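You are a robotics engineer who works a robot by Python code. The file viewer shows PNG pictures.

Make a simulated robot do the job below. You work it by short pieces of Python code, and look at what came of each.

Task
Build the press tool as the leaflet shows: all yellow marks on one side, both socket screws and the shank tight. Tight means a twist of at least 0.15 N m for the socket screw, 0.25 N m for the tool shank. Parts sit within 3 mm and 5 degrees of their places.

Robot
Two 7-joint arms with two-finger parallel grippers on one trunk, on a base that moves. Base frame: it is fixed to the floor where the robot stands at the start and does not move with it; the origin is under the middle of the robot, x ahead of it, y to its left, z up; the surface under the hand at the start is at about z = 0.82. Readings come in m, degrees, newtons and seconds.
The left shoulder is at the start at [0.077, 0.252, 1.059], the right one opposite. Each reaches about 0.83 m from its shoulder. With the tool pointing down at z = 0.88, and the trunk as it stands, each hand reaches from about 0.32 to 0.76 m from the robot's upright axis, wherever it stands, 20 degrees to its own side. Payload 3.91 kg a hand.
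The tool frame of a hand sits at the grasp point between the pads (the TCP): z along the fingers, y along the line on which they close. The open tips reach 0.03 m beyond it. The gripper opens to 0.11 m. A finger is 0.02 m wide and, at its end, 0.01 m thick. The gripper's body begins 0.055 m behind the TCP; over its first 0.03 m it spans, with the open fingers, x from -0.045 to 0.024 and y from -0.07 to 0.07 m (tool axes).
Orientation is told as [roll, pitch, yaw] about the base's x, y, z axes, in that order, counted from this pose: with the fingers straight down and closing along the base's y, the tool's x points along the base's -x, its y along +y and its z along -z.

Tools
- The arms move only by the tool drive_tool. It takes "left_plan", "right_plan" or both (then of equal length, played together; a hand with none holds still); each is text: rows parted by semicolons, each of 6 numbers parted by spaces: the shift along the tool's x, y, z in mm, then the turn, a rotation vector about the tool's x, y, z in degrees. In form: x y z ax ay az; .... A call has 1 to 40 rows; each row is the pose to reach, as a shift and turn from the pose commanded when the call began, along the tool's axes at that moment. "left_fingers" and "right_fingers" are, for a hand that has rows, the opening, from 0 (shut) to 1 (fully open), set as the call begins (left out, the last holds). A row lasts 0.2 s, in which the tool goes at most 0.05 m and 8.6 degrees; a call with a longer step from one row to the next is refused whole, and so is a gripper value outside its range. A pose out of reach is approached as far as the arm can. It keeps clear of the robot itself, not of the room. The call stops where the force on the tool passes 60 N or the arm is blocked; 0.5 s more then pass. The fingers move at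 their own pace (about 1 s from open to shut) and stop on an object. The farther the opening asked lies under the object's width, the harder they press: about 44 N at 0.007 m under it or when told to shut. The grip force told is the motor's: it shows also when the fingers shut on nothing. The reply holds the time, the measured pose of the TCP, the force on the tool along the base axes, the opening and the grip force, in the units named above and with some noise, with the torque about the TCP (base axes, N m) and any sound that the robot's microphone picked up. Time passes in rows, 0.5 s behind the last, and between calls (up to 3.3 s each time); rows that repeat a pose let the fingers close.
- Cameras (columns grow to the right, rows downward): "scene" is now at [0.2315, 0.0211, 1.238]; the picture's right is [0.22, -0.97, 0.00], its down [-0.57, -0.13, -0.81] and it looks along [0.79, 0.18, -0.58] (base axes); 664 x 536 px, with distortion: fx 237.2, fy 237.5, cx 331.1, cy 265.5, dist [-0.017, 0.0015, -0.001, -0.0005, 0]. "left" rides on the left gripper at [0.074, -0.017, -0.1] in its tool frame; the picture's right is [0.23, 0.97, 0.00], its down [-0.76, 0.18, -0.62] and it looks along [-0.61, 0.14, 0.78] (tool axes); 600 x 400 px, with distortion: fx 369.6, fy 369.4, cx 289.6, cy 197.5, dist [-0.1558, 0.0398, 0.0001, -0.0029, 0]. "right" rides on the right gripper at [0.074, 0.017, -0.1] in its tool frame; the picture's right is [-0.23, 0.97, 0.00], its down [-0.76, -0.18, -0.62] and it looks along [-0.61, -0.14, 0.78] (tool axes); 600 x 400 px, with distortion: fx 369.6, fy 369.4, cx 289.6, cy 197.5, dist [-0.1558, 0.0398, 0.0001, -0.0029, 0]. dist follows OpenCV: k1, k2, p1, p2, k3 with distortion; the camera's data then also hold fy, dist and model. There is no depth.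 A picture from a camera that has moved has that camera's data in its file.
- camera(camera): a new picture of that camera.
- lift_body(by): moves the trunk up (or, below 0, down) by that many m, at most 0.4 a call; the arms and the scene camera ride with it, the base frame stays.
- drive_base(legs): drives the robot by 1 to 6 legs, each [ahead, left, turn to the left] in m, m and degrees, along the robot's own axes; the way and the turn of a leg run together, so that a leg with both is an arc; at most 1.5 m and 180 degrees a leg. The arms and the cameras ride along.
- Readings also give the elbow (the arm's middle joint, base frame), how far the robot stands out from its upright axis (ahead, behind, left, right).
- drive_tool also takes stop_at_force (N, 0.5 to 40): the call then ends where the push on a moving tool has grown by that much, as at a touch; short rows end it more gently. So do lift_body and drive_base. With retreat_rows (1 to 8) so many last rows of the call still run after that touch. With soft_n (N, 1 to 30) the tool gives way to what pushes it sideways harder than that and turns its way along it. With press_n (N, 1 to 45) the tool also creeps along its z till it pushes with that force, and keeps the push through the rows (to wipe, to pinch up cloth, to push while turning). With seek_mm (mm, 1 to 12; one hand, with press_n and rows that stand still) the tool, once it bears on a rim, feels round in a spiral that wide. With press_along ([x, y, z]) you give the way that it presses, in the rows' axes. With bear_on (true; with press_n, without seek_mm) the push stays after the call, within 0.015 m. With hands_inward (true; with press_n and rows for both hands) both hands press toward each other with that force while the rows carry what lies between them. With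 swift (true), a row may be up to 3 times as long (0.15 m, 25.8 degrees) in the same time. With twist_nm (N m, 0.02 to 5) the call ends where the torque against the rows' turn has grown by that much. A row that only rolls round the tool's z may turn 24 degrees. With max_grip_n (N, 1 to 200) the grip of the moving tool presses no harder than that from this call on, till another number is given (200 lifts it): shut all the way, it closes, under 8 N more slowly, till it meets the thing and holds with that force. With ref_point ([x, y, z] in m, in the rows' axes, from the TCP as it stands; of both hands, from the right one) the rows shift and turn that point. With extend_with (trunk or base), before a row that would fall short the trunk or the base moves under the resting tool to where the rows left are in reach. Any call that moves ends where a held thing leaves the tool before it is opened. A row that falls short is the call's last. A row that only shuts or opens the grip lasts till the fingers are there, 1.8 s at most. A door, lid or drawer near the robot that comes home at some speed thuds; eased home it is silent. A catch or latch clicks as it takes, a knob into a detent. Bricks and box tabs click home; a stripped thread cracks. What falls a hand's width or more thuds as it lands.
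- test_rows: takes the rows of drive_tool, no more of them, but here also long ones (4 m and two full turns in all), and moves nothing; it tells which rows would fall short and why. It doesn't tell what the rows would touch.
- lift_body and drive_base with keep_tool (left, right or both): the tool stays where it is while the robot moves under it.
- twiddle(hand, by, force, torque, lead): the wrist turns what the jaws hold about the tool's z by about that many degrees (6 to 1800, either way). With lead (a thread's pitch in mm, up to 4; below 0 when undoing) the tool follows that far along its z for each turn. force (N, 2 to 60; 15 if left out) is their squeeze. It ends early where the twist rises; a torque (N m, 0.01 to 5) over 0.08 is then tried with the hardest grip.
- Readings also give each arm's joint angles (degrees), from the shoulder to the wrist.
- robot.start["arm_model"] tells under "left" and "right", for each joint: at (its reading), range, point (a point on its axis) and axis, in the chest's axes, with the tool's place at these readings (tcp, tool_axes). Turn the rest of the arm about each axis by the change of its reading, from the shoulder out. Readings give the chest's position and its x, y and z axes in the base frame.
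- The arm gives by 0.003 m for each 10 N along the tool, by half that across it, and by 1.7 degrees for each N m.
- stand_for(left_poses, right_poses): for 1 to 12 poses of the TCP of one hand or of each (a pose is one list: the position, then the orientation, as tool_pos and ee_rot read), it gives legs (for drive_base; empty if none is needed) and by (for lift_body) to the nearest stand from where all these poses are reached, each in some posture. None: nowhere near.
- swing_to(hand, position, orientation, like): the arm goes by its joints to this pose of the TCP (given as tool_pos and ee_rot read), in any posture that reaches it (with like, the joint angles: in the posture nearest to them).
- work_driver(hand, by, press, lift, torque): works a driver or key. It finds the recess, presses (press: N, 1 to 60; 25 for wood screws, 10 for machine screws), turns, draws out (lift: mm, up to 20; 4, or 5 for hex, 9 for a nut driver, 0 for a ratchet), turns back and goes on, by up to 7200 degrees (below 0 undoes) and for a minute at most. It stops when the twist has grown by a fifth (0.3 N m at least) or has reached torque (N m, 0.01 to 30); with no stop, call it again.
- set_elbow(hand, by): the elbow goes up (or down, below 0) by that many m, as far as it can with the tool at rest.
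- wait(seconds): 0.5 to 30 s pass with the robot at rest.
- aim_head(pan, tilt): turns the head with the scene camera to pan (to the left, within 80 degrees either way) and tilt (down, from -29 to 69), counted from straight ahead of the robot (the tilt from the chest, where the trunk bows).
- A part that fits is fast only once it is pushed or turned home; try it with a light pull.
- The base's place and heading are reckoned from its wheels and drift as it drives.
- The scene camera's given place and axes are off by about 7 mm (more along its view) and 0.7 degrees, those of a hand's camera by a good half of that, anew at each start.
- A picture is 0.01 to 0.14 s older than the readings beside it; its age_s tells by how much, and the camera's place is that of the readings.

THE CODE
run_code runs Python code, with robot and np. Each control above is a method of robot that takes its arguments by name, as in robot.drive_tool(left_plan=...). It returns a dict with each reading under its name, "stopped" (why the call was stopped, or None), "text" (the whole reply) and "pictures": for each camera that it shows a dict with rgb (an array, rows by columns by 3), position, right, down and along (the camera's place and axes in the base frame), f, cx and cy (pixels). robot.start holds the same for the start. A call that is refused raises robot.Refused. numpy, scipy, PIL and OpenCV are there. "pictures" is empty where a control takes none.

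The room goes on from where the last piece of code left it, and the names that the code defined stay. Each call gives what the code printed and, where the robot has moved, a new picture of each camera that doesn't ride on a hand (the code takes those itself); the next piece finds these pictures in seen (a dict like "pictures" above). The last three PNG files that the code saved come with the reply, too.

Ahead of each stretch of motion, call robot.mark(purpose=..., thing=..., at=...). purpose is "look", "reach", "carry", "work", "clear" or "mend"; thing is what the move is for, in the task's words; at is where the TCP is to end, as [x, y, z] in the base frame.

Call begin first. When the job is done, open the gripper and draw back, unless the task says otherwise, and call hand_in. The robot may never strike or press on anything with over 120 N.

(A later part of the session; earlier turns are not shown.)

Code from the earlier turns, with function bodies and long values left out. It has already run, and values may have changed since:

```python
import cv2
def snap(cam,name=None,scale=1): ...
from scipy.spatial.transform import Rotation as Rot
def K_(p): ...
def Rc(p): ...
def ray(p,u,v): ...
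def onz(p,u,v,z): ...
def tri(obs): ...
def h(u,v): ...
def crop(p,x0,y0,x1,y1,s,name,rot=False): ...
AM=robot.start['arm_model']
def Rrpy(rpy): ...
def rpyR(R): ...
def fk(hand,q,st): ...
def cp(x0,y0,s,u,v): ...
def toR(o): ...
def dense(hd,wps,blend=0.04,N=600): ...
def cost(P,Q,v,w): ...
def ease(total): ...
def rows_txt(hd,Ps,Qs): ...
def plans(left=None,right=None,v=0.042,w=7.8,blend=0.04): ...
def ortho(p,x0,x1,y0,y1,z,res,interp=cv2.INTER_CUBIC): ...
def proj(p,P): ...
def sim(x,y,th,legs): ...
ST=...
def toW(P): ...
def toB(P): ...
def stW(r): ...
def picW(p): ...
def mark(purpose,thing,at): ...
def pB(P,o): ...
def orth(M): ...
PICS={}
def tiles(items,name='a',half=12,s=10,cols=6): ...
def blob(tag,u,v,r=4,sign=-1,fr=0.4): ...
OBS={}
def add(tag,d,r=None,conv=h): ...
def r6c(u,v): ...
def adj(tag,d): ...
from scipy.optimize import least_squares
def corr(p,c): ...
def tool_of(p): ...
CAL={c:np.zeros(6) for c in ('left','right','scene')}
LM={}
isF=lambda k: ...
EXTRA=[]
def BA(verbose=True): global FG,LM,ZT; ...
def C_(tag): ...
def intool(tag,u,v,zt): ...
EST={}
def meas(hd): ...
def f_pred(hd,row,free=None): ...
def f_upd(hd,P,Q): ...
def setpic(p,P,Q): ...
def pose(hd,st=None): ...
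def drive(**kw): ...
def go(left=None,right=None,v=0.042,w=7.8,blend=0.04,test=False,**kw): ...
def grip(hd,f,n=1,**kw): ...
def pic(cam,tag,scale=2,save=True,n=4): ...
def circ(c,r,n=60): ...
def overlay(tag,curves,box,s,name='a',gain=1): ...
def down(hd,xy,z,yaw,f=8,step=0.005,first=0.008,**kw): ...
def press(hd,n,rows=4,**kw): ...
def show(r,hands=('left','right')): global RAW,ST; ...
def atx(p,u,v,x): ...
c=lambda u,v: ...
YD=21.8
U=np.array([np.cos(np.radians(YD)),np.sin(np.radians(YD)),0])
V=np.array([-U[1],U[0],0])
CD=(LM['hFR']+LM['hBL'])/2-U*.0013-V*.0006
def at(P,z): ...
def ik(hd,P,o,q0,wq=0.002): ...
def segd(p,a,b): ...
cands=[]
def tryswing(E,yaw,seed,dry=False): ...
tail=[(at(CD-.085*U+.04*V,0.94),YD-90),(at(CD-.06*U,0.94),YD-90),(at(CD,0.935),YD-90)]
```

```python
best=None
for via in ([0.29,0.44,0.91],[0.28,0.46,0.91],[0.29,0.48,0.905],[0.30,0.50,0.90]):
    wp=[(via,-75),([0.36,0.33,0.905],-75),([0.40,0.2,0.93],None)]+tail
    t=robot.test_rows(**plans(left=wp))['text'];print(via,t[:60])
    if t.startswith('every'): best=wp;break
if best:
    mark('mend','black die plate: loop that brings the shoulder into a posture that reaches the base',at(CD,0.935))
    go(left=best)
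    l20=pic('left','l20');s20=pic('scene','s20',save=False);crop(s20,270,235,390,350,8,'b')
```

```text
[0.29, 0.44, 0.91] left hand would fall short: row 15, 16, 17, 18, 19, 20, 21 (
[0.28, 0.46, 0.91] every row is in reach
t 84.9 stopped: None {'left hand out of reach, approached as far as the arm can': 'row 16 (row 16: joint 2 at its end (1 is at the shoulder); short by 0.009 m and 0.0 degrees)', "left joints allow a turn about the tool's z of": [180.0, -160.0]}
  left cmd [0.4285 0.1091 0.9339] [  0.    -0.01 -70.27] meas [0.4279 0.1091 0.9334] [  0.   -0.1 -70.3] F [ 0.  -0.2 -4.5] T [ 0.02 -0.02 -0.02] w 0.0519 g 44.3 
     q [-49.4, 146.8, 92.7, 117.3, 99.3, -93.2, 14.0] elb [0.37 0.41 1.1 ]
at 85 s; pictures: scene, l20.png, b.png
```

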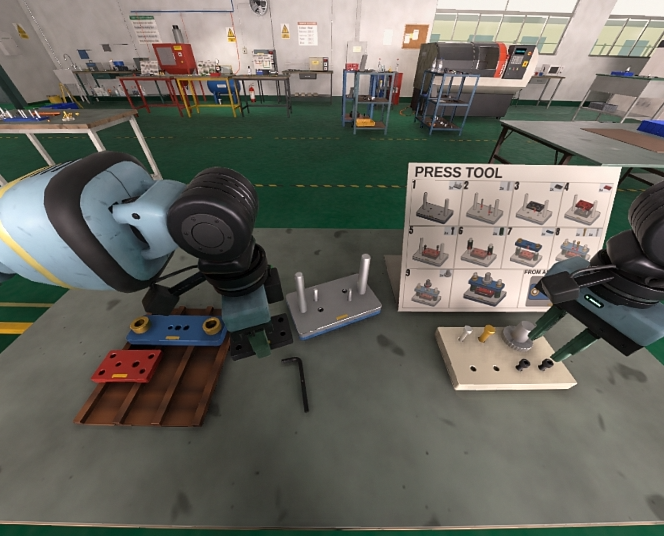

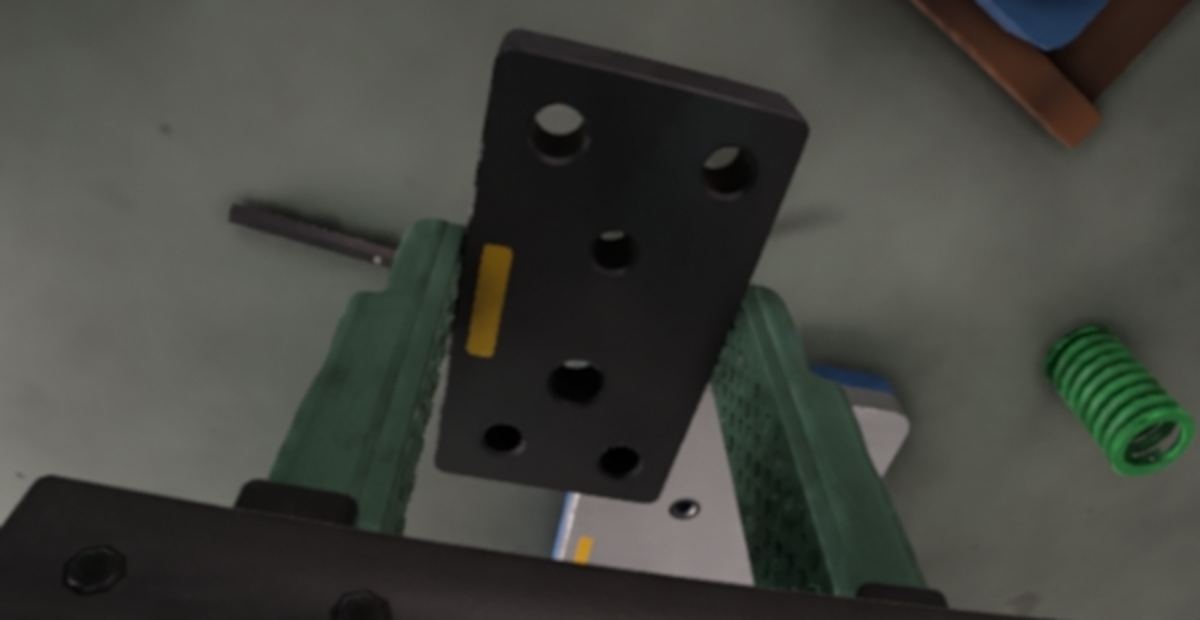

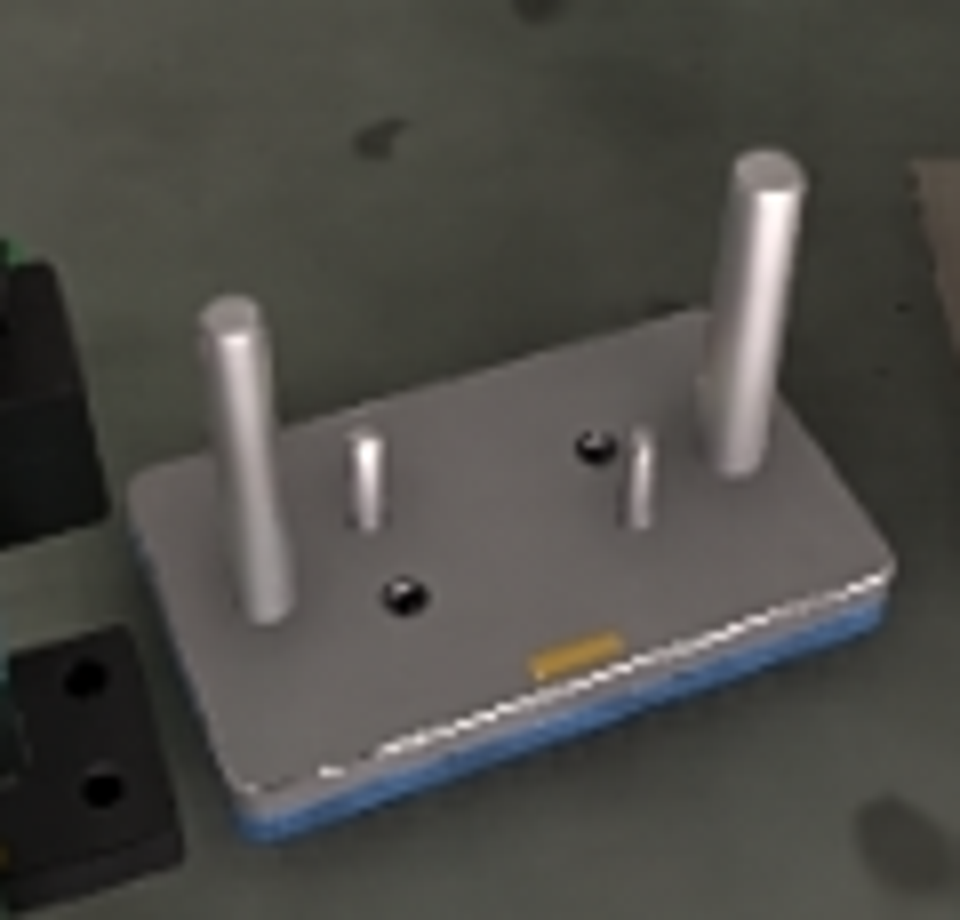

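```python
mark('mend','black die plate: change the arm posture to reach the base',[0.31,0.44,0.895])
go(left=[([0.37,0.28,0.92],None),([0.31,0.44,0.895],-60)])
```

```text
t 87.5 stopped: None {"left joints allow a turn about the tool's z of": [140.0, -190.0]}
  left cmd [0.3096 0.4389 0.8942] [ -0.03  -0.02 -60.03] meas [0.3087 0.4387 0.8934] [ -0.1  -0.  -60.1] F [ 1.32 -0.67 -4.6 ] T [-0.05 -0.02 -0.02] w 0.0519 g 43.7 
     q [-47.2, 78.6, 86.5, 135.3, 93.3, -96.1, -26.2] elb [0.04 0.59 1.05]
at 88 s; pictures: scene
```

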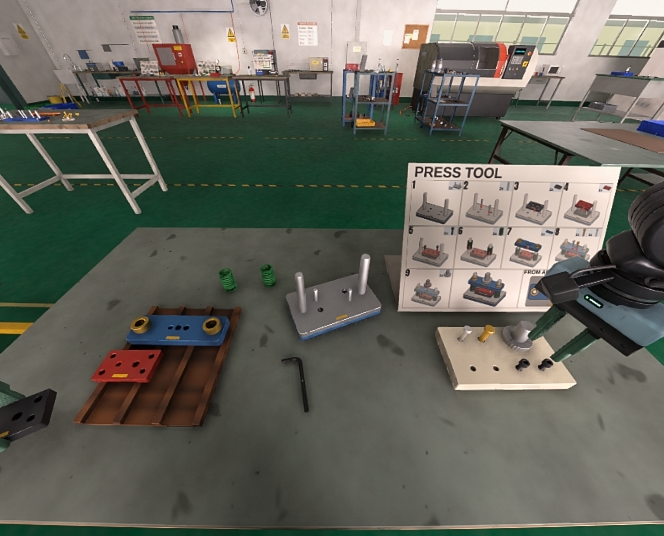

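```python
r=robot.set_elbow(hand='left',by=-0.075);EST['left']['vP']+=.0005**2;show(r,['left'])
for v in (0.042,0.03,0.02):
  for via in ([0.36,0.33,0.895],[0.40,0.40,0.895],[0.45,0.44,0.895],[0.34,0.25,0.895]):
    wp=[(via,-60),([0.40,0.2,0.925],None)]+tail
    pl_=plans(left=wp,v=v);print(v,via,len(pl_['left_plan'].split(';')),robot.test_rows(**pl_)['text'][:110])
```

```text
t 89.5 stopped: None {}
  left cmd [0.3097 0.4385 0.8936] [ -0.04  -0.02 -60.04] meas [0.3091 0.4386 0.8931] [ -0.1  -0.  -60.1] F [ 0.19  0.3  -4.4 ] T [-0.01  0.01  0.  ] w 0.0519 g 43.7 
     q [2.2, 72.8, 44.9, 135.3, 88.8, -109.9, -25.9] elb [0.05 0.58 0.98]
0.042 [0.36, 0.33, 0.895] 16 left hand would fall short: row 10, 11, 12, 13, 14, 15, 16 (row 10: joint 2 at its end (1 is at the shoulder);
0.042 [0.4, 0.4, 0.895] 17 left hand would fall short: row 11, 12, 13, 14, 15, 16, 17 (row 11: joint 2 at its end (1 is at the shoulder);
0.042 [0.45, 0.44, 0.895] 18 left hand would fall short: row 12, 13, 14, 15, 16, 17, 18 (row 12: joint 2 at its end (1 is at the shoulder);
0.042 [0.34, 0.25, 0.895] 16 left hand would fall short: row 10, 11, 12, 13, 14, 15, 16 (row 10: joint 2 at its end (1 is at the shoulder);
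0.03 [0.36, 0.33, 0.895] 21 left hand would fall short: row 13, 14, 15, 16, 17, 18, 19, 20, 21 (row 13: joint 2 at its end (1 is at the sh
0.03 [0.4, 0.4, 0.895] 22 left hand would fall short: row 14, 15, 16, 17, 18, 19, 20, 21, 22 (row 14: joint 2 at its end (1 is at the sh
0.03 [0.45, 0.44, 0.895] 25 left hand would fall short: row 17, 18, 19, 20, 21, 22, 23, 24, 25 (row 17: joint 2 at its end (1 is at the sh
0.03 [0.34, 0.25, 0.895] 22 left hand would fall short: row 14, 15, 16, 17, 18, 19, 20, 21, 22 (row 14: joint 2 at its end (1 is at the sh
0.02 [0.36, 0.33, 0.895] 31 left hand would fall short: row 20, 21, 22, 23, 24, 25, 26, 27, 28, 29, 30, 31 (row 20: joint 2 at its end (1 
0.02 [0.4, 0.4, 0.895] 32 left hand would fall short: row 21, 22, 23, 24, 25, 26, 27, 28, 29, 30, 31, 32 (row 21: joint 2 at its end (1 
0.02 [0.45, 0.44, 0.895] 36 left hand would fall short: row 25, 26, 27, 28, 29, 30, 31, 32, 33, 34, 35, 36 (row 25: joint 2 at its end (1 
0.02 [0.34, 0.25, 0.895] 31 left hand would fall short: row 20, 21, 22, 23, 24, 25, 26, 27, 28, 29, 30, 31 (row 20: joint 2 at its end (1
at 90 s; pictures: scene
```

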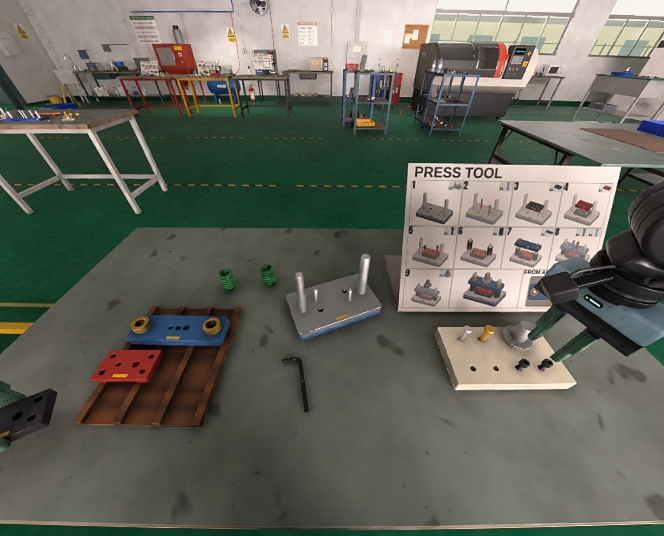

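```python
def simik(hd,wps,q=None,n=120):
    q=np.array(ST[hd+'_joint angles'],float) if q is None else q.copy();P,Q=dense(hd,wps,N=n);Q=Q.as_matrix();out=[]
    for p,R in zip(P,Q):
        for it in range(2):
            p0,R0_,_=fk(hd,q,ST);R0_=orth(R0_);J=np.zeros((6,7))
            for j in range(7):
                dq=q.copy();dq[j]+=.01;p1,R1,_=fk(hd,dq,ST);J[:,j]=np.r_[p1-p0,Rot.from_matrix(orth(R1)@R0_.T).as_rotvec()]/.01
            q=q+np.linalg.pinv(J)@np.r_[p-p0,Rot.from_matrix(R@R0_.T).as_rotvec()]
        out.append(q)
    return np.array(out)
def tilt(a,yaw,ax=(.9,.43,0)): return Rot.from_rotvec(-np.radians(a)*np.array(ax)/np.linalg.norm(ax)).as_matrix()@toR(yaw)
for a in (0,10,20,30,40):
  for via in ([0.36,0.35,0.90],[0.38,0.28,0.905]):
    wp=[(via,tilt(a,-60)),([0.41,0.15,0.925],tilt(a*.7,-65))]+tail
    pl_=plans(left=wp);qs=simik('left',wp[:2],n=25);print(a,via,robot.test_rows(**pl_)['text'][:40],qs[[6,12,24],:2].round(0).tolist())
```

```text
0 [0.36, 0.35, 0.9] left hand would fall short: row 10, 11,  [[2.0, 96.0], [-6.0, 117.0], [-16.0, 147.0]]
0 [0.38, 0.28, 0.905] left hand would fall short: row 10, 11,  [[2.0, 95.0], [-7.0, 117.0], [-17.0, 147.0]]
10 [0.36, 0.35, 0.9] left hand would fall short: row 11, 12,  [[5.0, 88.0], [-2.0, 109.0], [-14.0, 144.0]]
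10 [0.38, 0.28, 0.905] left hand would fall short: row 11, 12,  [[4.0, 90.0], [-3.0, 109.0], [-14.0, 143.0]]
20 [0.36, 0.35, 0.9] left hand would fall short: row 11, 12,  [[6.0, 80.0], [4.0, 101.0], [-10.0, 141.0]]
20 [0.38, 0.28, 0.905] left hand would fall short: row 11, 12,  [[5.0, 85.0], [1.0, 101.0], [-12.0, 140.0]]
30 [0.36, 0.35, 0.9] every row is in reach [[8.0, 72.0], [13.0, 91.0], [-6.0, 140.0]]
30 [0.38, 0.28, 0.905] left hand would fall short: row 11, 12,  [[6.0, 80.0], [6.0, 92.0], [-9.0, 138.0]]
40 [0.36, 0.35, 0.9] every row is in reach [[9.0, 65.0], [19.0, 75.0], [0.0, 142.0]]
40 [0.38, 0.28, 0.905] every row is in reach [[7.0, 76.0], [11.0, 80.0], [-4.0, 138.0]]
at 90 s; pictures: scene
```

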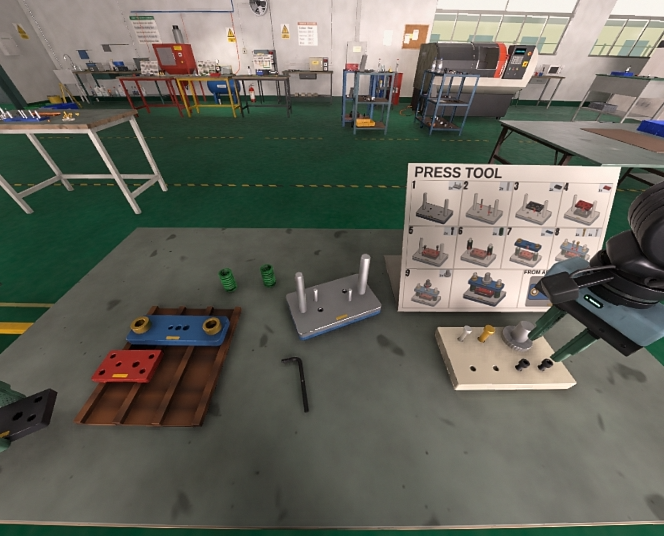

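```python
def fkJ(hd,q):
    m=AM[hd];R=np.eye(3);t=np.zeros(3);ax=[];pt=[]
    for i in range(7):
        a=np.array(m['axis'][i]);a=a/np.linalg.norm(a);p=np.array(m['point'][i]);ax.append(R@a);pt.append(R@p+t)
        Ri=cv2.Rodrigues(a*np.radians(q[i]-m['at'][i]))[0];t=t+R@(p-Ri@p);R=R@Ri
    C=orth(np.array(ST['chest axes']).T);c=np.array(ST['chest position']);P=R@np.array(m['tcp'])+t;ax=np.array(ax);pt=np.array(pt)
    return c+C@P,C@R@orth(np.array(m['tool_axes']).T),np.vstack([C@np.cross(ax,P-pt).T,C@ax.T]),pt@C.T+c
def simik(hd,wps,q=None,n=40,k=0,W=np.ones(7),lam=1e-4):
    q=np.array(ST[hd+'_joint angles'] if q is None else q,float);sv=EST[hd];p,R,_,_=fkJ(hd,q);EST[hd]=dict(P=p,Q=R)
    try: P,Q=dense(hd,wps,N=n)
    finally: EST[hd]=sv
    out=[];rg=np.array(AM[hd]['range']);mid=rg.mean(1);hw=(rg[:,1]-rg[:,0])/2
    for p,R in zip(P,Q.as_matrix()):
        for it in range(3):
            p0,R0_,J,_=fkJ(hd,q);Ji=(W[:,None]*J.T)@np.linalg.inv(J@(W[:,None]*J.T)+lam*np.eye(6))
            q=q+np.degrees(Ji@np.r_[p-p0,Rot.from_matrix(R@R0_.T).as_rotvec()])+k*(np.eye(7)-np.linalg.pinv(J)@J)@((mid-q)/hw)
            q=np.clip(q,rg[:,0],rg[:,1])
        out.append(q)
    return np.array(out)
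data=[('left',[2.3,136.5,52.9,94.1,130,-97.3,39.2],[([0.365,0.35,1.135],None),([0.350,0.39,1.03],None),([0.350,0.39,0.93],0)],[11.5,92.8,32.3,132.7,99.6,-96.4,44.6]),
('left',[6.2,91.3,26.1,133.2,90.7,-89.1,43.9],[([0.352,0.39,0.96],None),([0.35,0.27,1.05],0)],[11.1,122.9,48.7,129.7,128.0,-87.0,58.0]),
('left',[-45.7,146.5,70.5,78.3,102.6,-79.6,-27.4],[([.61,.2345,0.97],-69),([.374,.237,0.95],-90)],[-29.6,121.5,75.8,133.5,106.9,-87.4,-17.3]),
('left',[-49.4,146.8,92.7,117.3,99.3,-93.2,14.0],[([0.37,0.28,0.92],None),([0.31,0.44,0.895],-60)],[-47.2,78.6,86.5,135.3,93.3,-96.1,-26.2]),
('right',[120.6,59.9,-85.1,129.3,-88.4,93.2,-41.2],[([.4056,-.247,0.955],-69),([0.485,-0.01,0.96],None),([.5545,.031,0.955],None),([.5545,.031,0.93],-69)],[127.4,3.4,-86.6,70.4,-86.5,95.2,-43.3])]
for hd,q0,wp,q1 in data: print(simik(hd,wp,q0)[-1].round(1),q1)
```

```text
[  7.6  93.6  36.3 132.6 100.1 -96.1  44.7] [11.5, 92.8, 32.3, 132.7, 99.6, -96.4, 44.6]
[ 12.5 124.1  47.1 129.1 128.6 -86.   57.2] [11.1, 122.9, 48.7, 129.7, 128.0, -87.0, 58.0]
[-28.9 121.7  75.2 133.3 107.4 -87.2 -17.7] [-29.6, 121.5, 75.8, 133.5, 106.9, -87.4, -17.3]
[-52.2  78.8  91.3 135.   93.8 -95.3 -26.4] [-47.2, 78.6, 86.5, 135.3, 93.3, -96.1, -26.2]
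[127.8   3.5 -86.6  70.7 -86.2  95.2 -43.2] [127.4, 3.4, -86.6, 70.4, -86.5, 95.2, -43.3]
at 90 s; pictures: none, as the robot has not moved
```

```python
qa=np.array(ST['left_joint angles']);S=pose('left')[0];cands=[]
for E,j1 in (([0.39,0.30,0.95],115),([0.38,0.34,0.94],105),([0.37,0.37,0.93],85),([0.36,0.39,0.92],65),([0.35,0.40,0.91],50)):
    qb,e2=ik('left',E,-60,[j1,70,50-j1,130,95,-105,-10],wq=np.array([30,1,1,1,1,1,1])*.002)
    L=[fk('left',qa+(qb-qa)*t,ST) for t in np.linspace(0,1,30)];Pp=np.array([l[0] for l in L])
    print(len(cands),np.round(E,2),qb.round(0),round(e2,1),'dev %.2f minz %.3f len %.2f tilt %.0f elbz %.2f'%(max(segd(p,np.array(S),np.array(E)) for p in Pp),Pp[:,2].min(),np.linalg.norm(np.diff(Pp,axis=0),axis=1).sum(),max(np.degrees(np.arccos(-l[1][2,2].clip(-1,1))) for l in L),min(l[2][3][2] for l in L)),Pp[Pp[:,2].argmin()]);cands.append((E,qb))
    print('    then',simik('left',[([0.40,0.2,0.935],None)]+tail,qb)[-1].round(0))
```

```text
0 [0.39 0.3  0.95] [ 115.   67.  -65.  129.  100. -106.    3.] 0.0 dev 0.03 minz 0.890 len 0.18 tilt 9 elbz 0.96 [0.3248 0.4134 0.8901]
    then [ 122.    6.  -77.   74.   86. -102.   -1.]
1 [0.38 0.34 0.94] [ 105.   74.  -55.  130.   98. -107.   -4.] 0.0 dev 0.02 minz 0.892 len 0.14 tilt 6 elbz 0.97 [0.3204 0.4226 0.892 ]
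    then [ 119.    5.  -73.   74.   82. -105.   -1.]
2 [0.37 0.37 0.93] [  85.   78.  -36.  131.   96. -108.  -10.] 0.0 dev 0.01 minz 0.893 len 0.10 tilt 3 elbz 0.97 [0.3124 0.4347 0.8928]
    then [ 117.    4.  -69.   74.   78. -108.   -2.]
3 [0.36 0.39 0.92] [  65.   80.  -17.  131.   94. -107.  -14.] 0.0 dev 0.01 minz 0.893 len 0.08 tilt 2 elbz 0.98 [0.3092 0.4388 0.8928]
    then [ 117.    4.  -69.   74.   78. -108.   -2.]
4 [0.35 0.4  0.91] [  47.   73.    4.  132.   90. -115.  -16.] 0.0 dev 0.00 minz 0.893 len 0.06 tilt 1 elbz 0.97 [0.3092 0.4388 0.8928]
    then [ 117.    4.  -69.   74.   78. -108.   -2.]
at 90 s; pictures: none, as the robot has not moved
```

```python
for i in range(4):
    E,qb=cands[i];pb=pB(E,-60)
    mark('mend','black die plate: change the arm posture to reach the base',E)
    try: r=robot.swing_to(hand='left',position=pb[:3],orientation=pb[3:],like=[float(x) for x in qb.round(1)])
    except robot.Refused as ex: print(i,ex);continue
    EST['left']=dict(P=np.array(E),Q=toR(-60),vP=np.full(3,.001**2),vQ=np.full(3,.3**2))
    show(r,['left']);print('then',simik('left',[([0.40,0.2,0.945],None)]+tail)[-1].round(0));break
```

```text
t 94.4 stopped: None {}
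  left cmd [0.3913 0.2997 0.9494] [  0.1   -0.04 -60.2 ] meas [0.3906 0.2992 0.9495] [  0.1  -0.  -60.2] F [ 0.52 -0.99 -4.3 ] T [0.03 0.   0.01] w 0.0519 g 44.0 
     q [112.1, 66.4, -61.8, 129.7, 98.9, -107.0, 3.1] elb [0.23 0.55 1.05]
then [ 121.    6.  -76.   74.   85. -103.   -1.]
at 94 s; pictures: scene
```

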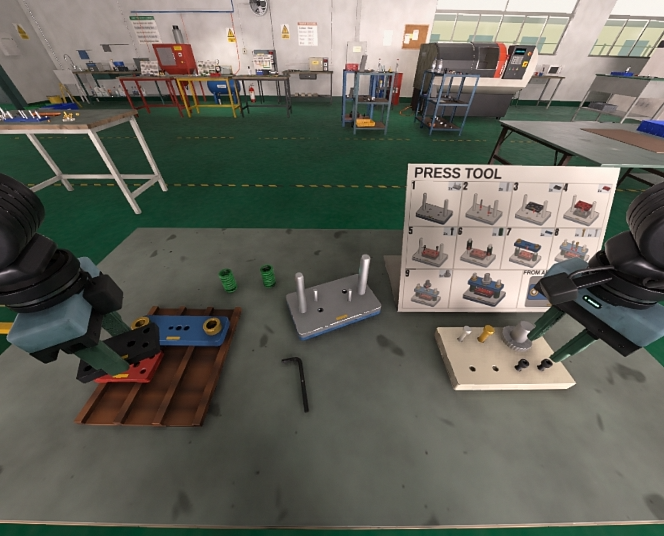

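```python
wl=[(at(CD-.085*U+.02*V,0.945),YD-90),(at(CD-.055*U,0.945),YD-90),(at(CD,0.94),YD-90)]
t=robot.test_rows(**plans(left=wl))['text'];print(t)
assert t.startswith('every')
mark('carry','black die plate, onto the dowels',at(CD,0.88))
go(left=wl)
l21=pic('left','l21');s21=pic('scene','s21',save=False);crop(s21,270,215,390,350,7,'b')
overlay('l21',[circ(LM['pL'],.0055),circ(LM['hBL'],.005),circ(LM['hFL'],.006)],(200,0,480,260),4,gain=1.5)
```

```text
every row is in reach
t 97.3 stopped: None {"left joints allow a turn about the tool's z of": [170.0, -170.0]}
  left cmd [ 0.5529 -0.0049  0.9403] [ -0.07   0.01 -68.13] meas [ 0.5529 -0.0044  0.9406] [ -0.1   0.  -68.1] F [-0.08 -1.   -4.4 ] T [-0.03 -0.01  0.  ] w 0.0519 g 44.3 
     q [125.8, 6.8, -82.5, 74.4, 91.2, -98.5, -0.5] elb [0.41 0.26 1.08]
at 97 s; pictures: scene, l21.png, b.png, a.png
```

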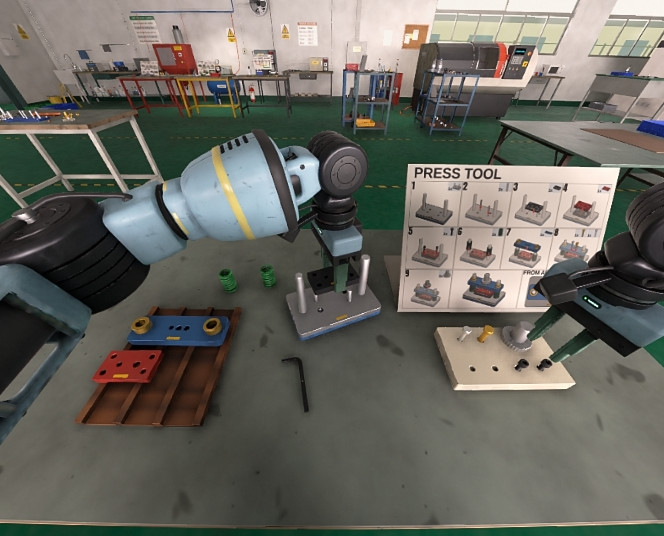

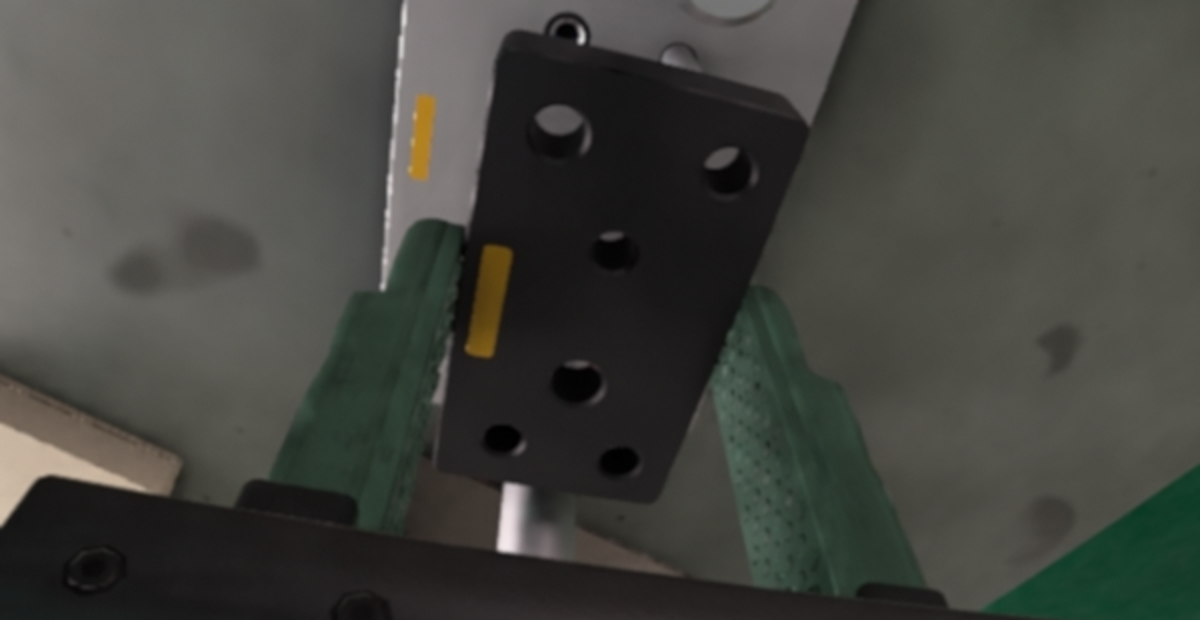

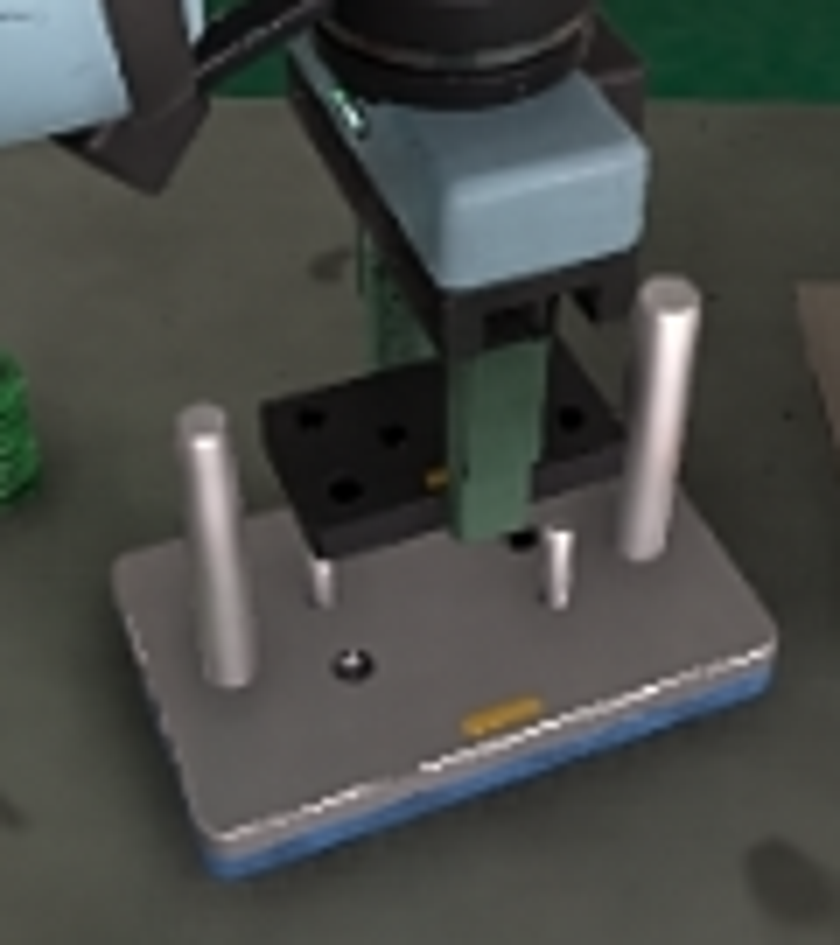

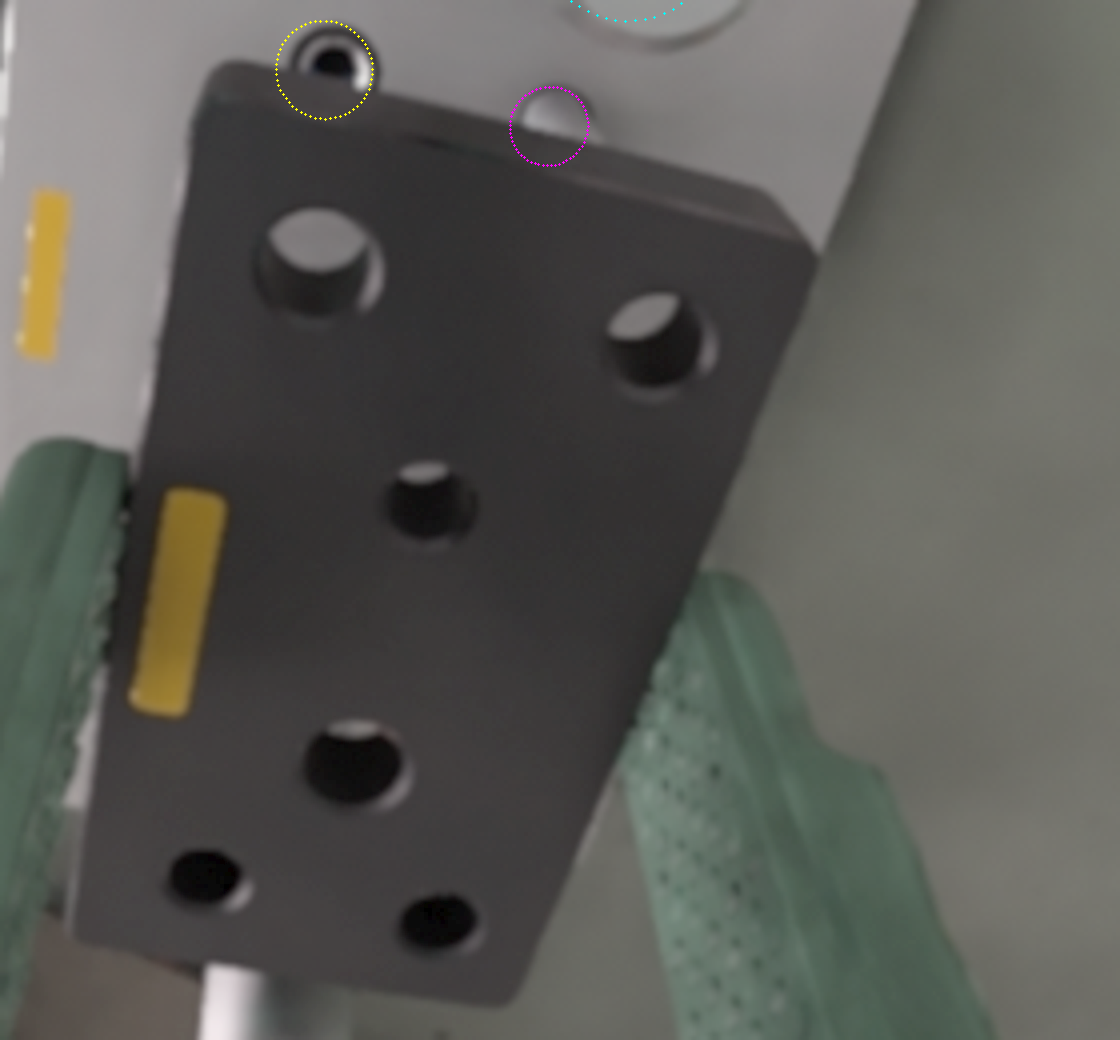

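```python
def yellow(tag,P,z,half=.02):
    q=C_(tag);res=.0001;im=ortho(q,P[0]-half,P[0]+half,P[1]-half,P[1]+half,z,res).astype(float)
    y=(im[...,0]+im[...,1])/2-im[...,2];m=(y>(np.percentile(y,97)+np.median(y))/2).astype(np.uint8)
    n,lab,st,cen=cv2.connectedComponentsWithStats(m);i=1+st[1:,4].argmax()
    return proj(q,[P[0]+half-cen[i,1]*res,P[1]+half-cen[i,0]*res,z])[0]
Y0=CD-.046*U
for t in ('r5','r15','l21','s6'):
    OBS[(t,'hY')]=yellow(t,Y0,.845);print(t,onz(C_(t),*OBS[(t,'hY')],.845))
c=lambda u,v:cp(200,0,4,u,v)
I=add('l21',dict(hFL=(335,68),hBL=(554,125)),conv=c)+add('l21',dict(k3=(67,232),k1=(208,498)),r=4)
PH={k:c(*uv) for k,uv in dict(bFL=(320,268),bBL=(659,347),bPL=(431,505),bPR=(358,766),bFR=(209,880),bBR=(441,924)).items()}
tiles(I+[('l21',k,*uv) for k,uv in PH.items()],cols=5,half=20,s=6)
```

```text
r5 [ 0.5089 -0.0245  0.845 ]
r15 [ 0.5091 -0.0247  0.845 ]
l21 [ 0.5107 -0.0232  0.845 ]
s6 [ 0.5089 -0.0237  0.845 ]
at 97 s; pictures: a.png
```

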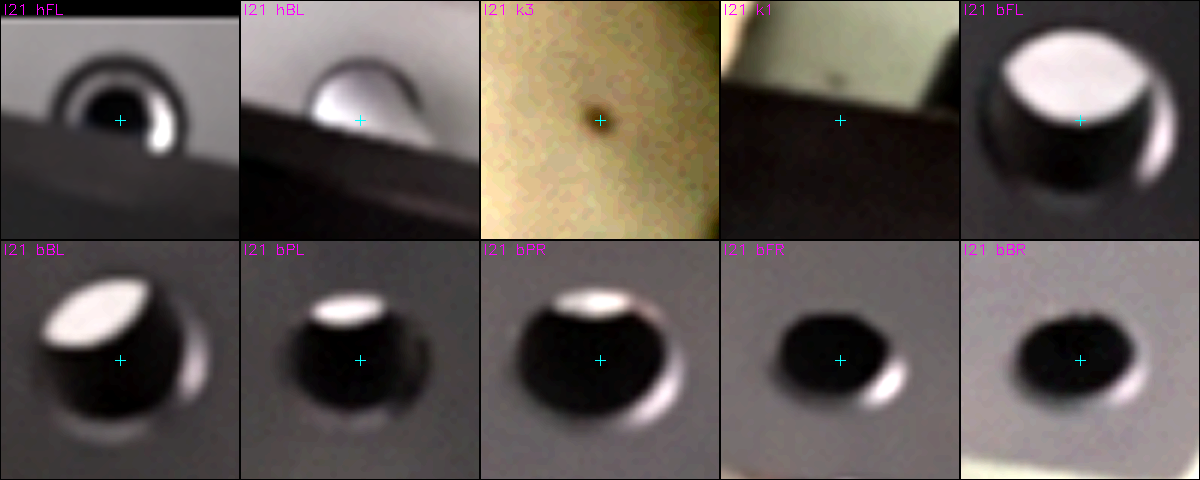

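```python
adj('l21',dict(hFL=(-.2,0),hBL=(.6,-.6),k1=(-.8,-6.6),k3=(-.3,0)))
DP={}
def jit(p,d):
    if d is None: return p
    P,Q=tool_of(p);q=dict(p);setpic(q,P+d[:3],cv2.Rodrigues(np.array(d[3:]))[0]@Q);return q
def C_(tag): return corr(jit(PICS[tag],DP.get(tag)),CAL[PICS[tag]['cam']])
def intool(tag,u,v,zt):
    p=PICS[tag];q=corr(p,CAL[p['cam']]);P,Q=tool_of(p);o=Q.T@(q['position']-P);d=Q.T@ray(q,u,v)
    return o+d*(zt-o[2])/d[2]
def BA(verbose=True):
    global LM,FG,ZT,DP
    from collections import Counter
    cnt=Counter(k for t,k in OBS if not isF(k));names=[k for k in cnt if cnt[k]>1];X0=[]
    for k in names:
        t=[t for t,kk in OBS if kk==k and t[1:]!='4'][0];X0.append(LM.get(k,onz(PICS[t],*OBS[(t,k)],.84)))
    keys=[(t,k) for t,k in OBS if isF(k) or k in names];tags=sorted({t for t,k in keys});ht=[t for t in tags if t[0]!='s'];n0=28+3*len(names)
    x0=np.r_[CAL['left'],CAL['right'],CAL['scene'],[.081,0,0],FG,ZT,np.ravel(X0),np.zeros(6*len(ht))]
    def res(x,rep=False):
        C=dict(zip(('left','right','scene'),x[:18].reshape(3,6)));b=x[18:21];f=x[21:27];zt=x[27];X=dict(zip(names,x[28:n0].reshape(-1,3)));D=dict(zip(ht,x[n0:].reshape(-1,6)))
        Rb=cv2.Rodrigues(np.array([0,0,b[2]]))[0];out=[]
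        for t in tags:
            p=jit(PICS[t],D.get(t));q=corr(p,C[p['cam']]);ks=[k for tt,k in keys if tt==t];Ps=[];sg=[]
            if t[0]!='s': P,Q=tool_of(p)
            for k in ks:
                if isF(k):
                    s=1 if k[1]=='+' else -1;w=p['st'][p['cam']+'_grip_width']/2
                    Ps.append(P+Q@{'A':[f[0],s*(w+f[1]),f[2]],'B':[-f[0],s*(w+f[1]),f[2]],'C':[f[3],s*(w+f[4]),f[5]]}[k[0]]);sg.append(1.2 if k[0]=='C' else .7)
                else:
                    Ps.append(Rb@X[k]+[b[0],b[1],0] if t[1:]=='4' else X[k]);sg.append(.7 if t[1:]=='4' else .4)
            e=proj(q,Ps)-np.array([OBS[(t,k)] for k in ks]);out.append((e/np.array(sg)[:,None]).ravel())
            if rep and abs(e).max()>1: print(t,{k:tuple(ee.round(1).tolist()) for k,ee in zip(ks,e) if abs(ee).max()>1.0})
        for c in C: out.append(C[c]/(np.r_[[.007]*3,[.012]*3]*(1 if c=='scene' else .55)))
        for t in D: out.append(D[t]/np.r_[[.0004]*3,[.0013]*3])
        out.append([(f[2]-.029)/.001,f[1]/.001,(b[0]-.081)/.003,(zt-.82)/.005]+[(X[k][2]-zt)/.0002 for k in names if k[0]=='k'])
        for g in 'hbru':
            z=np.array([X[k][2] for k in names if k[0]==g and k[1].isupper() and k!='hY'])
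            if len(z): out.append((z-z.mean())/.0002)
        for fn in EXTRA: out.append(np.ravel(fn(C,X,zt)))
        return np.concatenate(out)
    s=least_squares(res,x0,loss='soft_l1',f_scale=2,x_scale=.01,max_nfev=25)
    x=s.x;res(x,verbose);sd=np.sqrt(np.diag(np.linalg.inv(s.jac.T@s.jac)))
    for i,c in enumerate(('left','right','scene')):
        CAL[c]=x[6*i:6*i+6];print(c,(CAL[c][:3]*1e3).round(2),np.degrees(CAL[c][3:]).round(2),'sd',(sd[6*i:6*i+3]*1e3).round(2),np.degrees(sd[6*i+3:6*i+6]).round(2))
    FG=x[21:27];ZT=x[27];print('finger',FG,'table',ZT)
    LM=dict(zip(names,x[28:n0].reshape(-1,3)));DP=dict(zip(ht,x[n0:].reshape(-1,6)))
    return dict(zip(names,sd[28:n0].reshape(-1,3)))
import itertools
nr=np.linalg.norm
EXTRA=[lambda C,X,zt:[(nr(X['h'+a]-X['h'+b])-nr(X['b'+a]-X['b'+b]))/.0001 for a,b in itertools.combinations(('FL','FR','BL','BR'),2)]+[(X['pL'][2]-X['pR'][2])/.0005,(X['hY'][2]-X['hFL'][2]-.0003)/.0004]]
SD=BA()
for k in 'hFR hBR hFL hBL hY pL pR bPL bPR sc1 sc2 ps pg'.split(): print(k,LM[k],(SD[k]*1e3).round(1))
for t in ('l17','l21','r10','r15'): print(t,(DP[t][:3]*1e3).round(2),np.degrees(DP[t][3:]).round(2))
zt=tool_of(jit(PICS['l17'],DP['l17']))[0][2]-LM['bPL'][2];print(zt)
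PT={k:intool('l21',*uv,zt) for k,uv in PH.items()}
for k in PT: print(k,(PT[k]*1e3).round(2))
def fitpose(PT,W):
    def f(x): return np.concatenate([(x[:2]+(toR(x[2])@a)[:2]-b[:2])*1e3 for a,b in zip(PT,W)])
    s=least_squares(f,[CD[0],CD[1],YD-90],x_scale=[.001,.001,1]);print('fit',s.x,s.fun.round(2));return s.x
ks=('FL','FR','BL','BR');x=fitpose([PT['b'+k] for k in ks],[LM['h'+k] for k in ks]);print(pose('left')[0]+DP['l21'][:3])
```

```text
l21 {'k1': (15.7, -32.5)}
left [-2.34 -1.06  1.61] [ 0.02 -0.15  0.18] sd [0.24 0.59 0.72] [0.1  0.08 0.07]
right [-2.15 -0.16 -4.05] [0.21 0.13 0.41] sd [0.26 0.54 0.68] [0.09 0.08 0.06]
scene [  2.32  -6.28 -14.15] [-0.06  0.26 -0.49] sd [1.38 1.91 0.9 ] [0.24 0.13 0.07]
finger [ 0.0095  0.0008  0.0283  0.0096  0.0146 -0.0008] table 0.8216785333772718
hFR [ 0.5549 -0.041   0.8436] [0.4 0.3 0.9]
hBR [ 0.5791 -0.0319  0.8435] [0.4 0.4 0.9]
hFL [0.5273 0.0203 0.8435] [0.3 0.3 0.9]
hBL [0.5541 0.0313 0.8436] [0.3 0.3 0.9]
hY [ 0.5099 -0.0241  0.8437] [0.3 0.3 0.9]
pL [0.5267 0.0562 0.9449] [0.4 0.6 1.1]
pR [ 0.5794 -0.069   0.9448] [1.1 0.5 1.2]
bPL [0.3738 0.2475 0.8468] [0.3 0.3 0.9]
bPR [0.3741 0.2175 0.8468] [0.3 0.3 0.9]
sc1 [ 0.4059 -0.3275  0.8649] [0.3 0.8 1.2]
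sc2 [ 0.4061 -0.367   0.8653] [0.4 1.1 1.5]
ps [ 0.4604 -0.2463  0.8805] [0.5 0.5 1.2]
pg [ 0.461  -0.2866  0.8798] [0.5 0.6 1.2]
l17 [-0.04 -0.12  0.07] [-0.02 -0.01 -0.05]
l21 [-0.45 -0.55 -0.21] [0.05 0.04 0.03]
r10 [-0.03  0.23 -0.19] [ 0.03 -0.    0.  ]
r15 [0.61 0.32 0.38] [-0.04 -0.04 -0.05]
0.019175433125263264
bFL [ 33.62 -13.73  19.18]
bBL [33.65 15.19 19.18]
bPL [14.82  0.33 19.18]
bPR [-15.1    0.53  19.18]
bFR [-33.67 -11.56  19.18]
bBR [-34.38  14.3   19.18]
fit [  0.5528  -0.0055 -67.6497] [ 0.03  0.03  0.04 -0.08 -0.04  0.06 -0.03 -0.  ]
[ 0.5525 -0.0055  0.9401]
at 97 s; pictures: none, as the robot has not moved
```

```python
del OBS[('l21','k1')];SD=BA()
zt=tool_of(jit(PICS['l17'],DP['l17']))[0][2]-LM['bPL'][2];PT={k:intool('l21',*uv,zt) for k,uv in PH.items()}
x=fitpose([PT['b'+k] for k in ks],[LM['h'+k] for k in ks]);print(DP['l21'],LM['hBL'])
T=x[:2]-DP['l21'][:2];yaw=x[2]-np.degrees(DP['l21'][5]);print(T,yaw)
mark('work','black die plate, down over the dowels',at(T,0.878))
down('left',T,0.874,yaw,f=7)
l22=pic('left','l22');s22=pic('scene','s22',save=False);crop(s22,270,215,390,350,7,'b')
```

```text
left [-2.22 -1.26  1.54] [-0.05 -0.2   0.19] sd [0.24 0.59 0.72] [0.1  0.08 0.07]
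right [-2.13 -0.12 -3.97] [0.24 0.12 0.4 ] sd [0.26 0.54 0.68] [0.09 0.08 0.06]
scene [  2.57  -6.5  -14.03] [-0.09  0.25 -0.47] sd [1.38 1.91 0.9 ] [0.24 0.13 0.07]
finger [ 0.0095  0.0008  0.0283  0.0096  0.0146 -0.0008] table 0.8213678477525223
fit [  0.5528  -0.0057 -67.6154] [ 0.03  0.06  0.04 -0.11 -0.06  0.08 -0.01 -0.03]
[-0.0006 -0.0005  0.0001 -0.0004  0.0005  0.0002] [0.5541 0.0312 0.8435]
[ 0.5533 -0.0051] -67.62464529003425
t 100.6 stopped: None {"left joints allow a turn about the tool's z of": [170.0, -170.0]}
  left cmd [ 0.5537 -0.0054  0.8773] [  0.04   0.01 -67.55] meas [ 0.5544 -0.0052  0.877 ] [  0.1   0.  -67.4] F [-0.08 -0.7  -1.3 ] T [ 0.08 -0.01  0.03] w 0.0519 g 43.3 
     q [120.5, 7.4, -85.9, 75.5, 87.1, -93.3, 0.2] elb [0.41 0.27 1.05]
at 101 s; pictures: scene, l22.png, b.png
```

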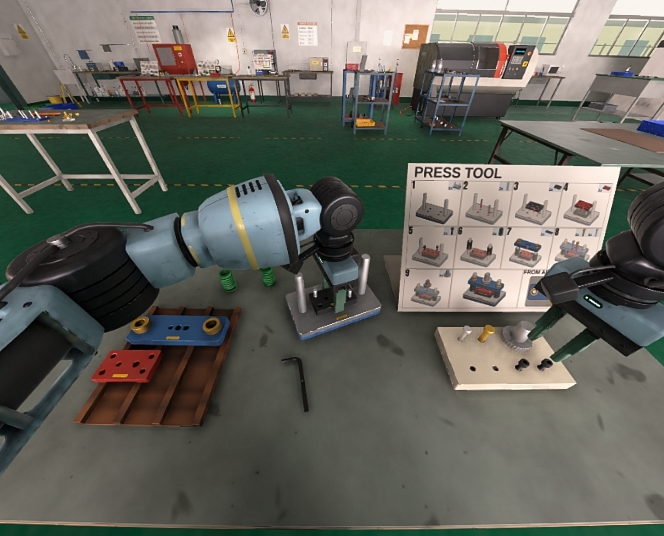

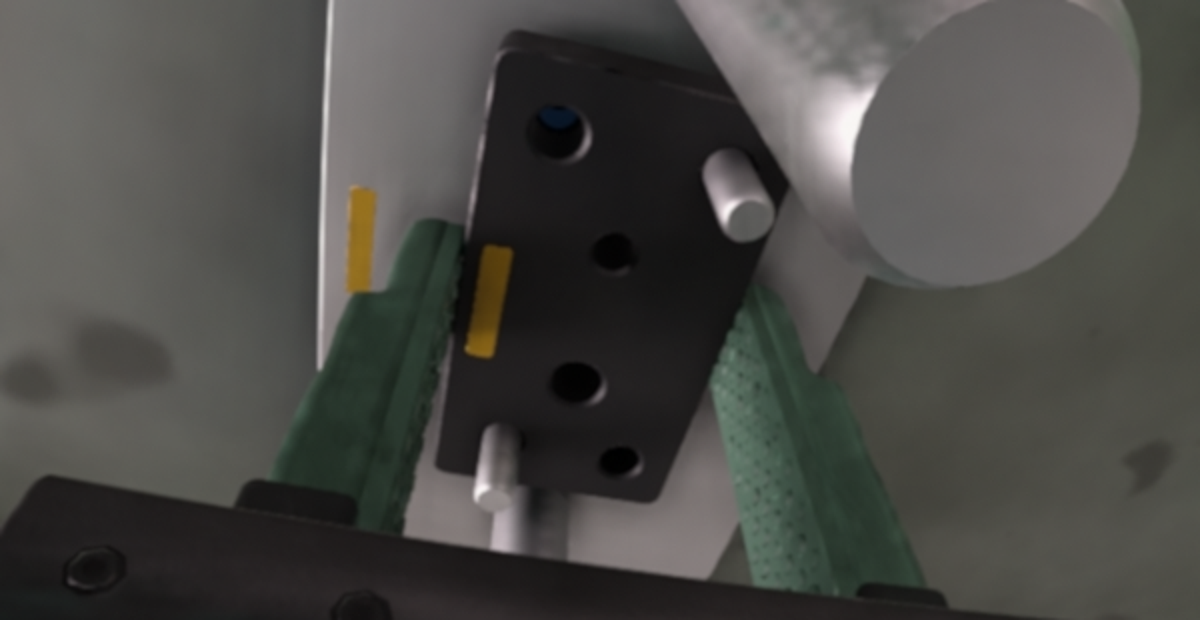

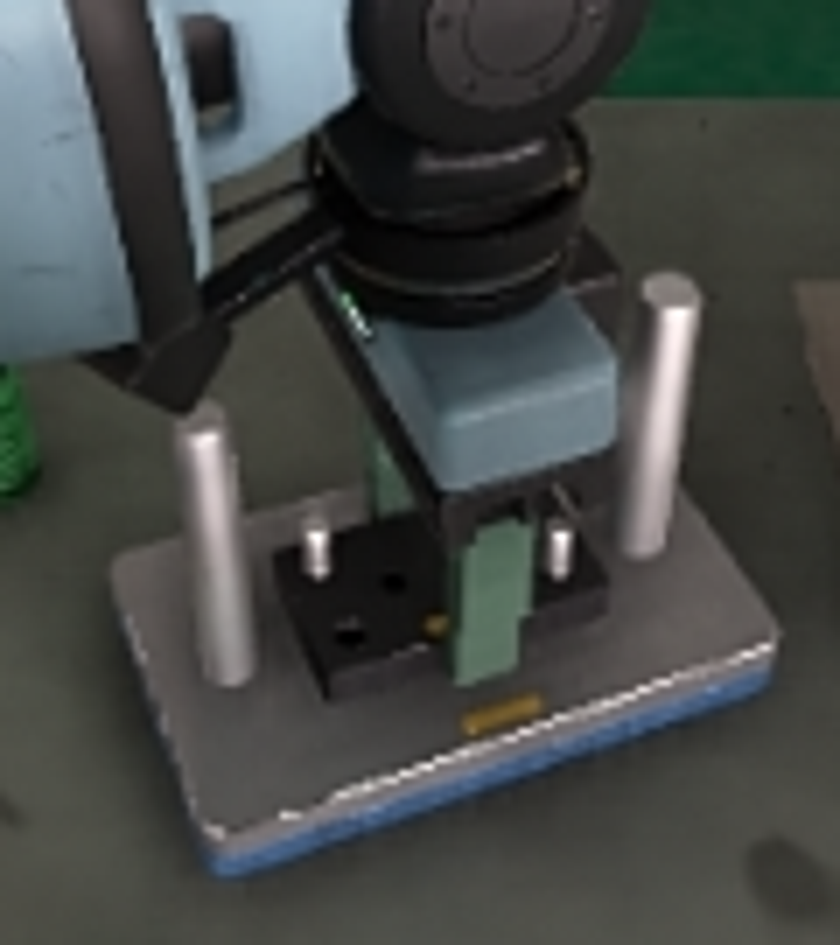

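```python
EST['left']['P'][2]=0.874;EST['left']['vP'][2]=.0005**2
YD=22.4;U=np.array([np.cos(np.radians(YD)),np.sin(np.radians(YD)),0]);V=np.array([-U[1],U[0],0]);CD=np.array([0.5531,-0.0055,0.8435])
P,Q=pose('left');PBLK=(P.copy(),Q.copy());Rr=(LM['rPR']+LM['rPL'])/2;print(Rr,LM['rPR'],LM['rPL'],LM['rFL'],LM['rBL'])
wl=[(at(P,0.94),YD-90),(at(CD-.09*U,0.945),YD-90),(at(Rr,0.925),-89.5)]
q=simik('left',wl+[(at(Rr,.863),-89.5)])[-1];print(q.round(0),simik('left',[(at(Rr,.93),-89.5)]+tail,q)[-1].round(0))
mark('clear','black die plate',at(P,0.94))
drive(left_plan='0 0 -2.5 0 0 0; 0 0 -2.5 0 0 0',left_fingers=0.55)
assert ST['left_grip_width']>0.058
mark('reach','red plate',at(Rr,0.863))
go(left=wl,blend=0.03)
l23=pic('left','l23');s23=pic('scene','s23',save=False);crop(s23,270,235,390,350,7,'b')
```

```text
[0.4057 0.3467 0.8445] [0.406  0.3317 0.8445] [0.4055 0.3617 0.8445] [0.3908 0.3803 0.8445] [0.4199 0.3809 0.8445]
[112.  75. -80. 126.  88. -92. -38.] [125.   7. -83.  74.  91. -98.  -1.]
t 101.5 stopped: None {"left joints allow a turn about the tool's z of": [170.0, -170.0]}
  left cmd [ 0.5538 -0.0056  0.8768] [  0.04   0.02 -67.54] meas [ 0.5536 -0.0052  0.8768] [  0.1   0.1 -67.5] F [-0.02  0.8  -0.4 ] T [-0.02  0.01  0.01] w 0.061 g 0.1 
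     q [120.6, 7.3, -85.8, 75.5, 87.1, -93.4, 0.2] elb [0.41 0.27 1.05]
t 105.0 stopped: None {"left joints allow a turn about the tool's z of": [130.0, -210.0]}
  left cmd [0.4052 0.3467 0.9238] [  0.03  -0.03 -89.54] meas [0.405  0.3466 0.9231] [  0.1  -0.1 -89.6] F [-0.3   0.09  0.6 ] T [-0.01  0.02  0.  ] w 0.061 g 0.0 
     q [118.0, 74.2, -74.5, 125.8, 95.6, -99.6, -38.0] elb [0.2  0.57 1.06]
at 105 s; pictures: scene, l23.png, b.png
```

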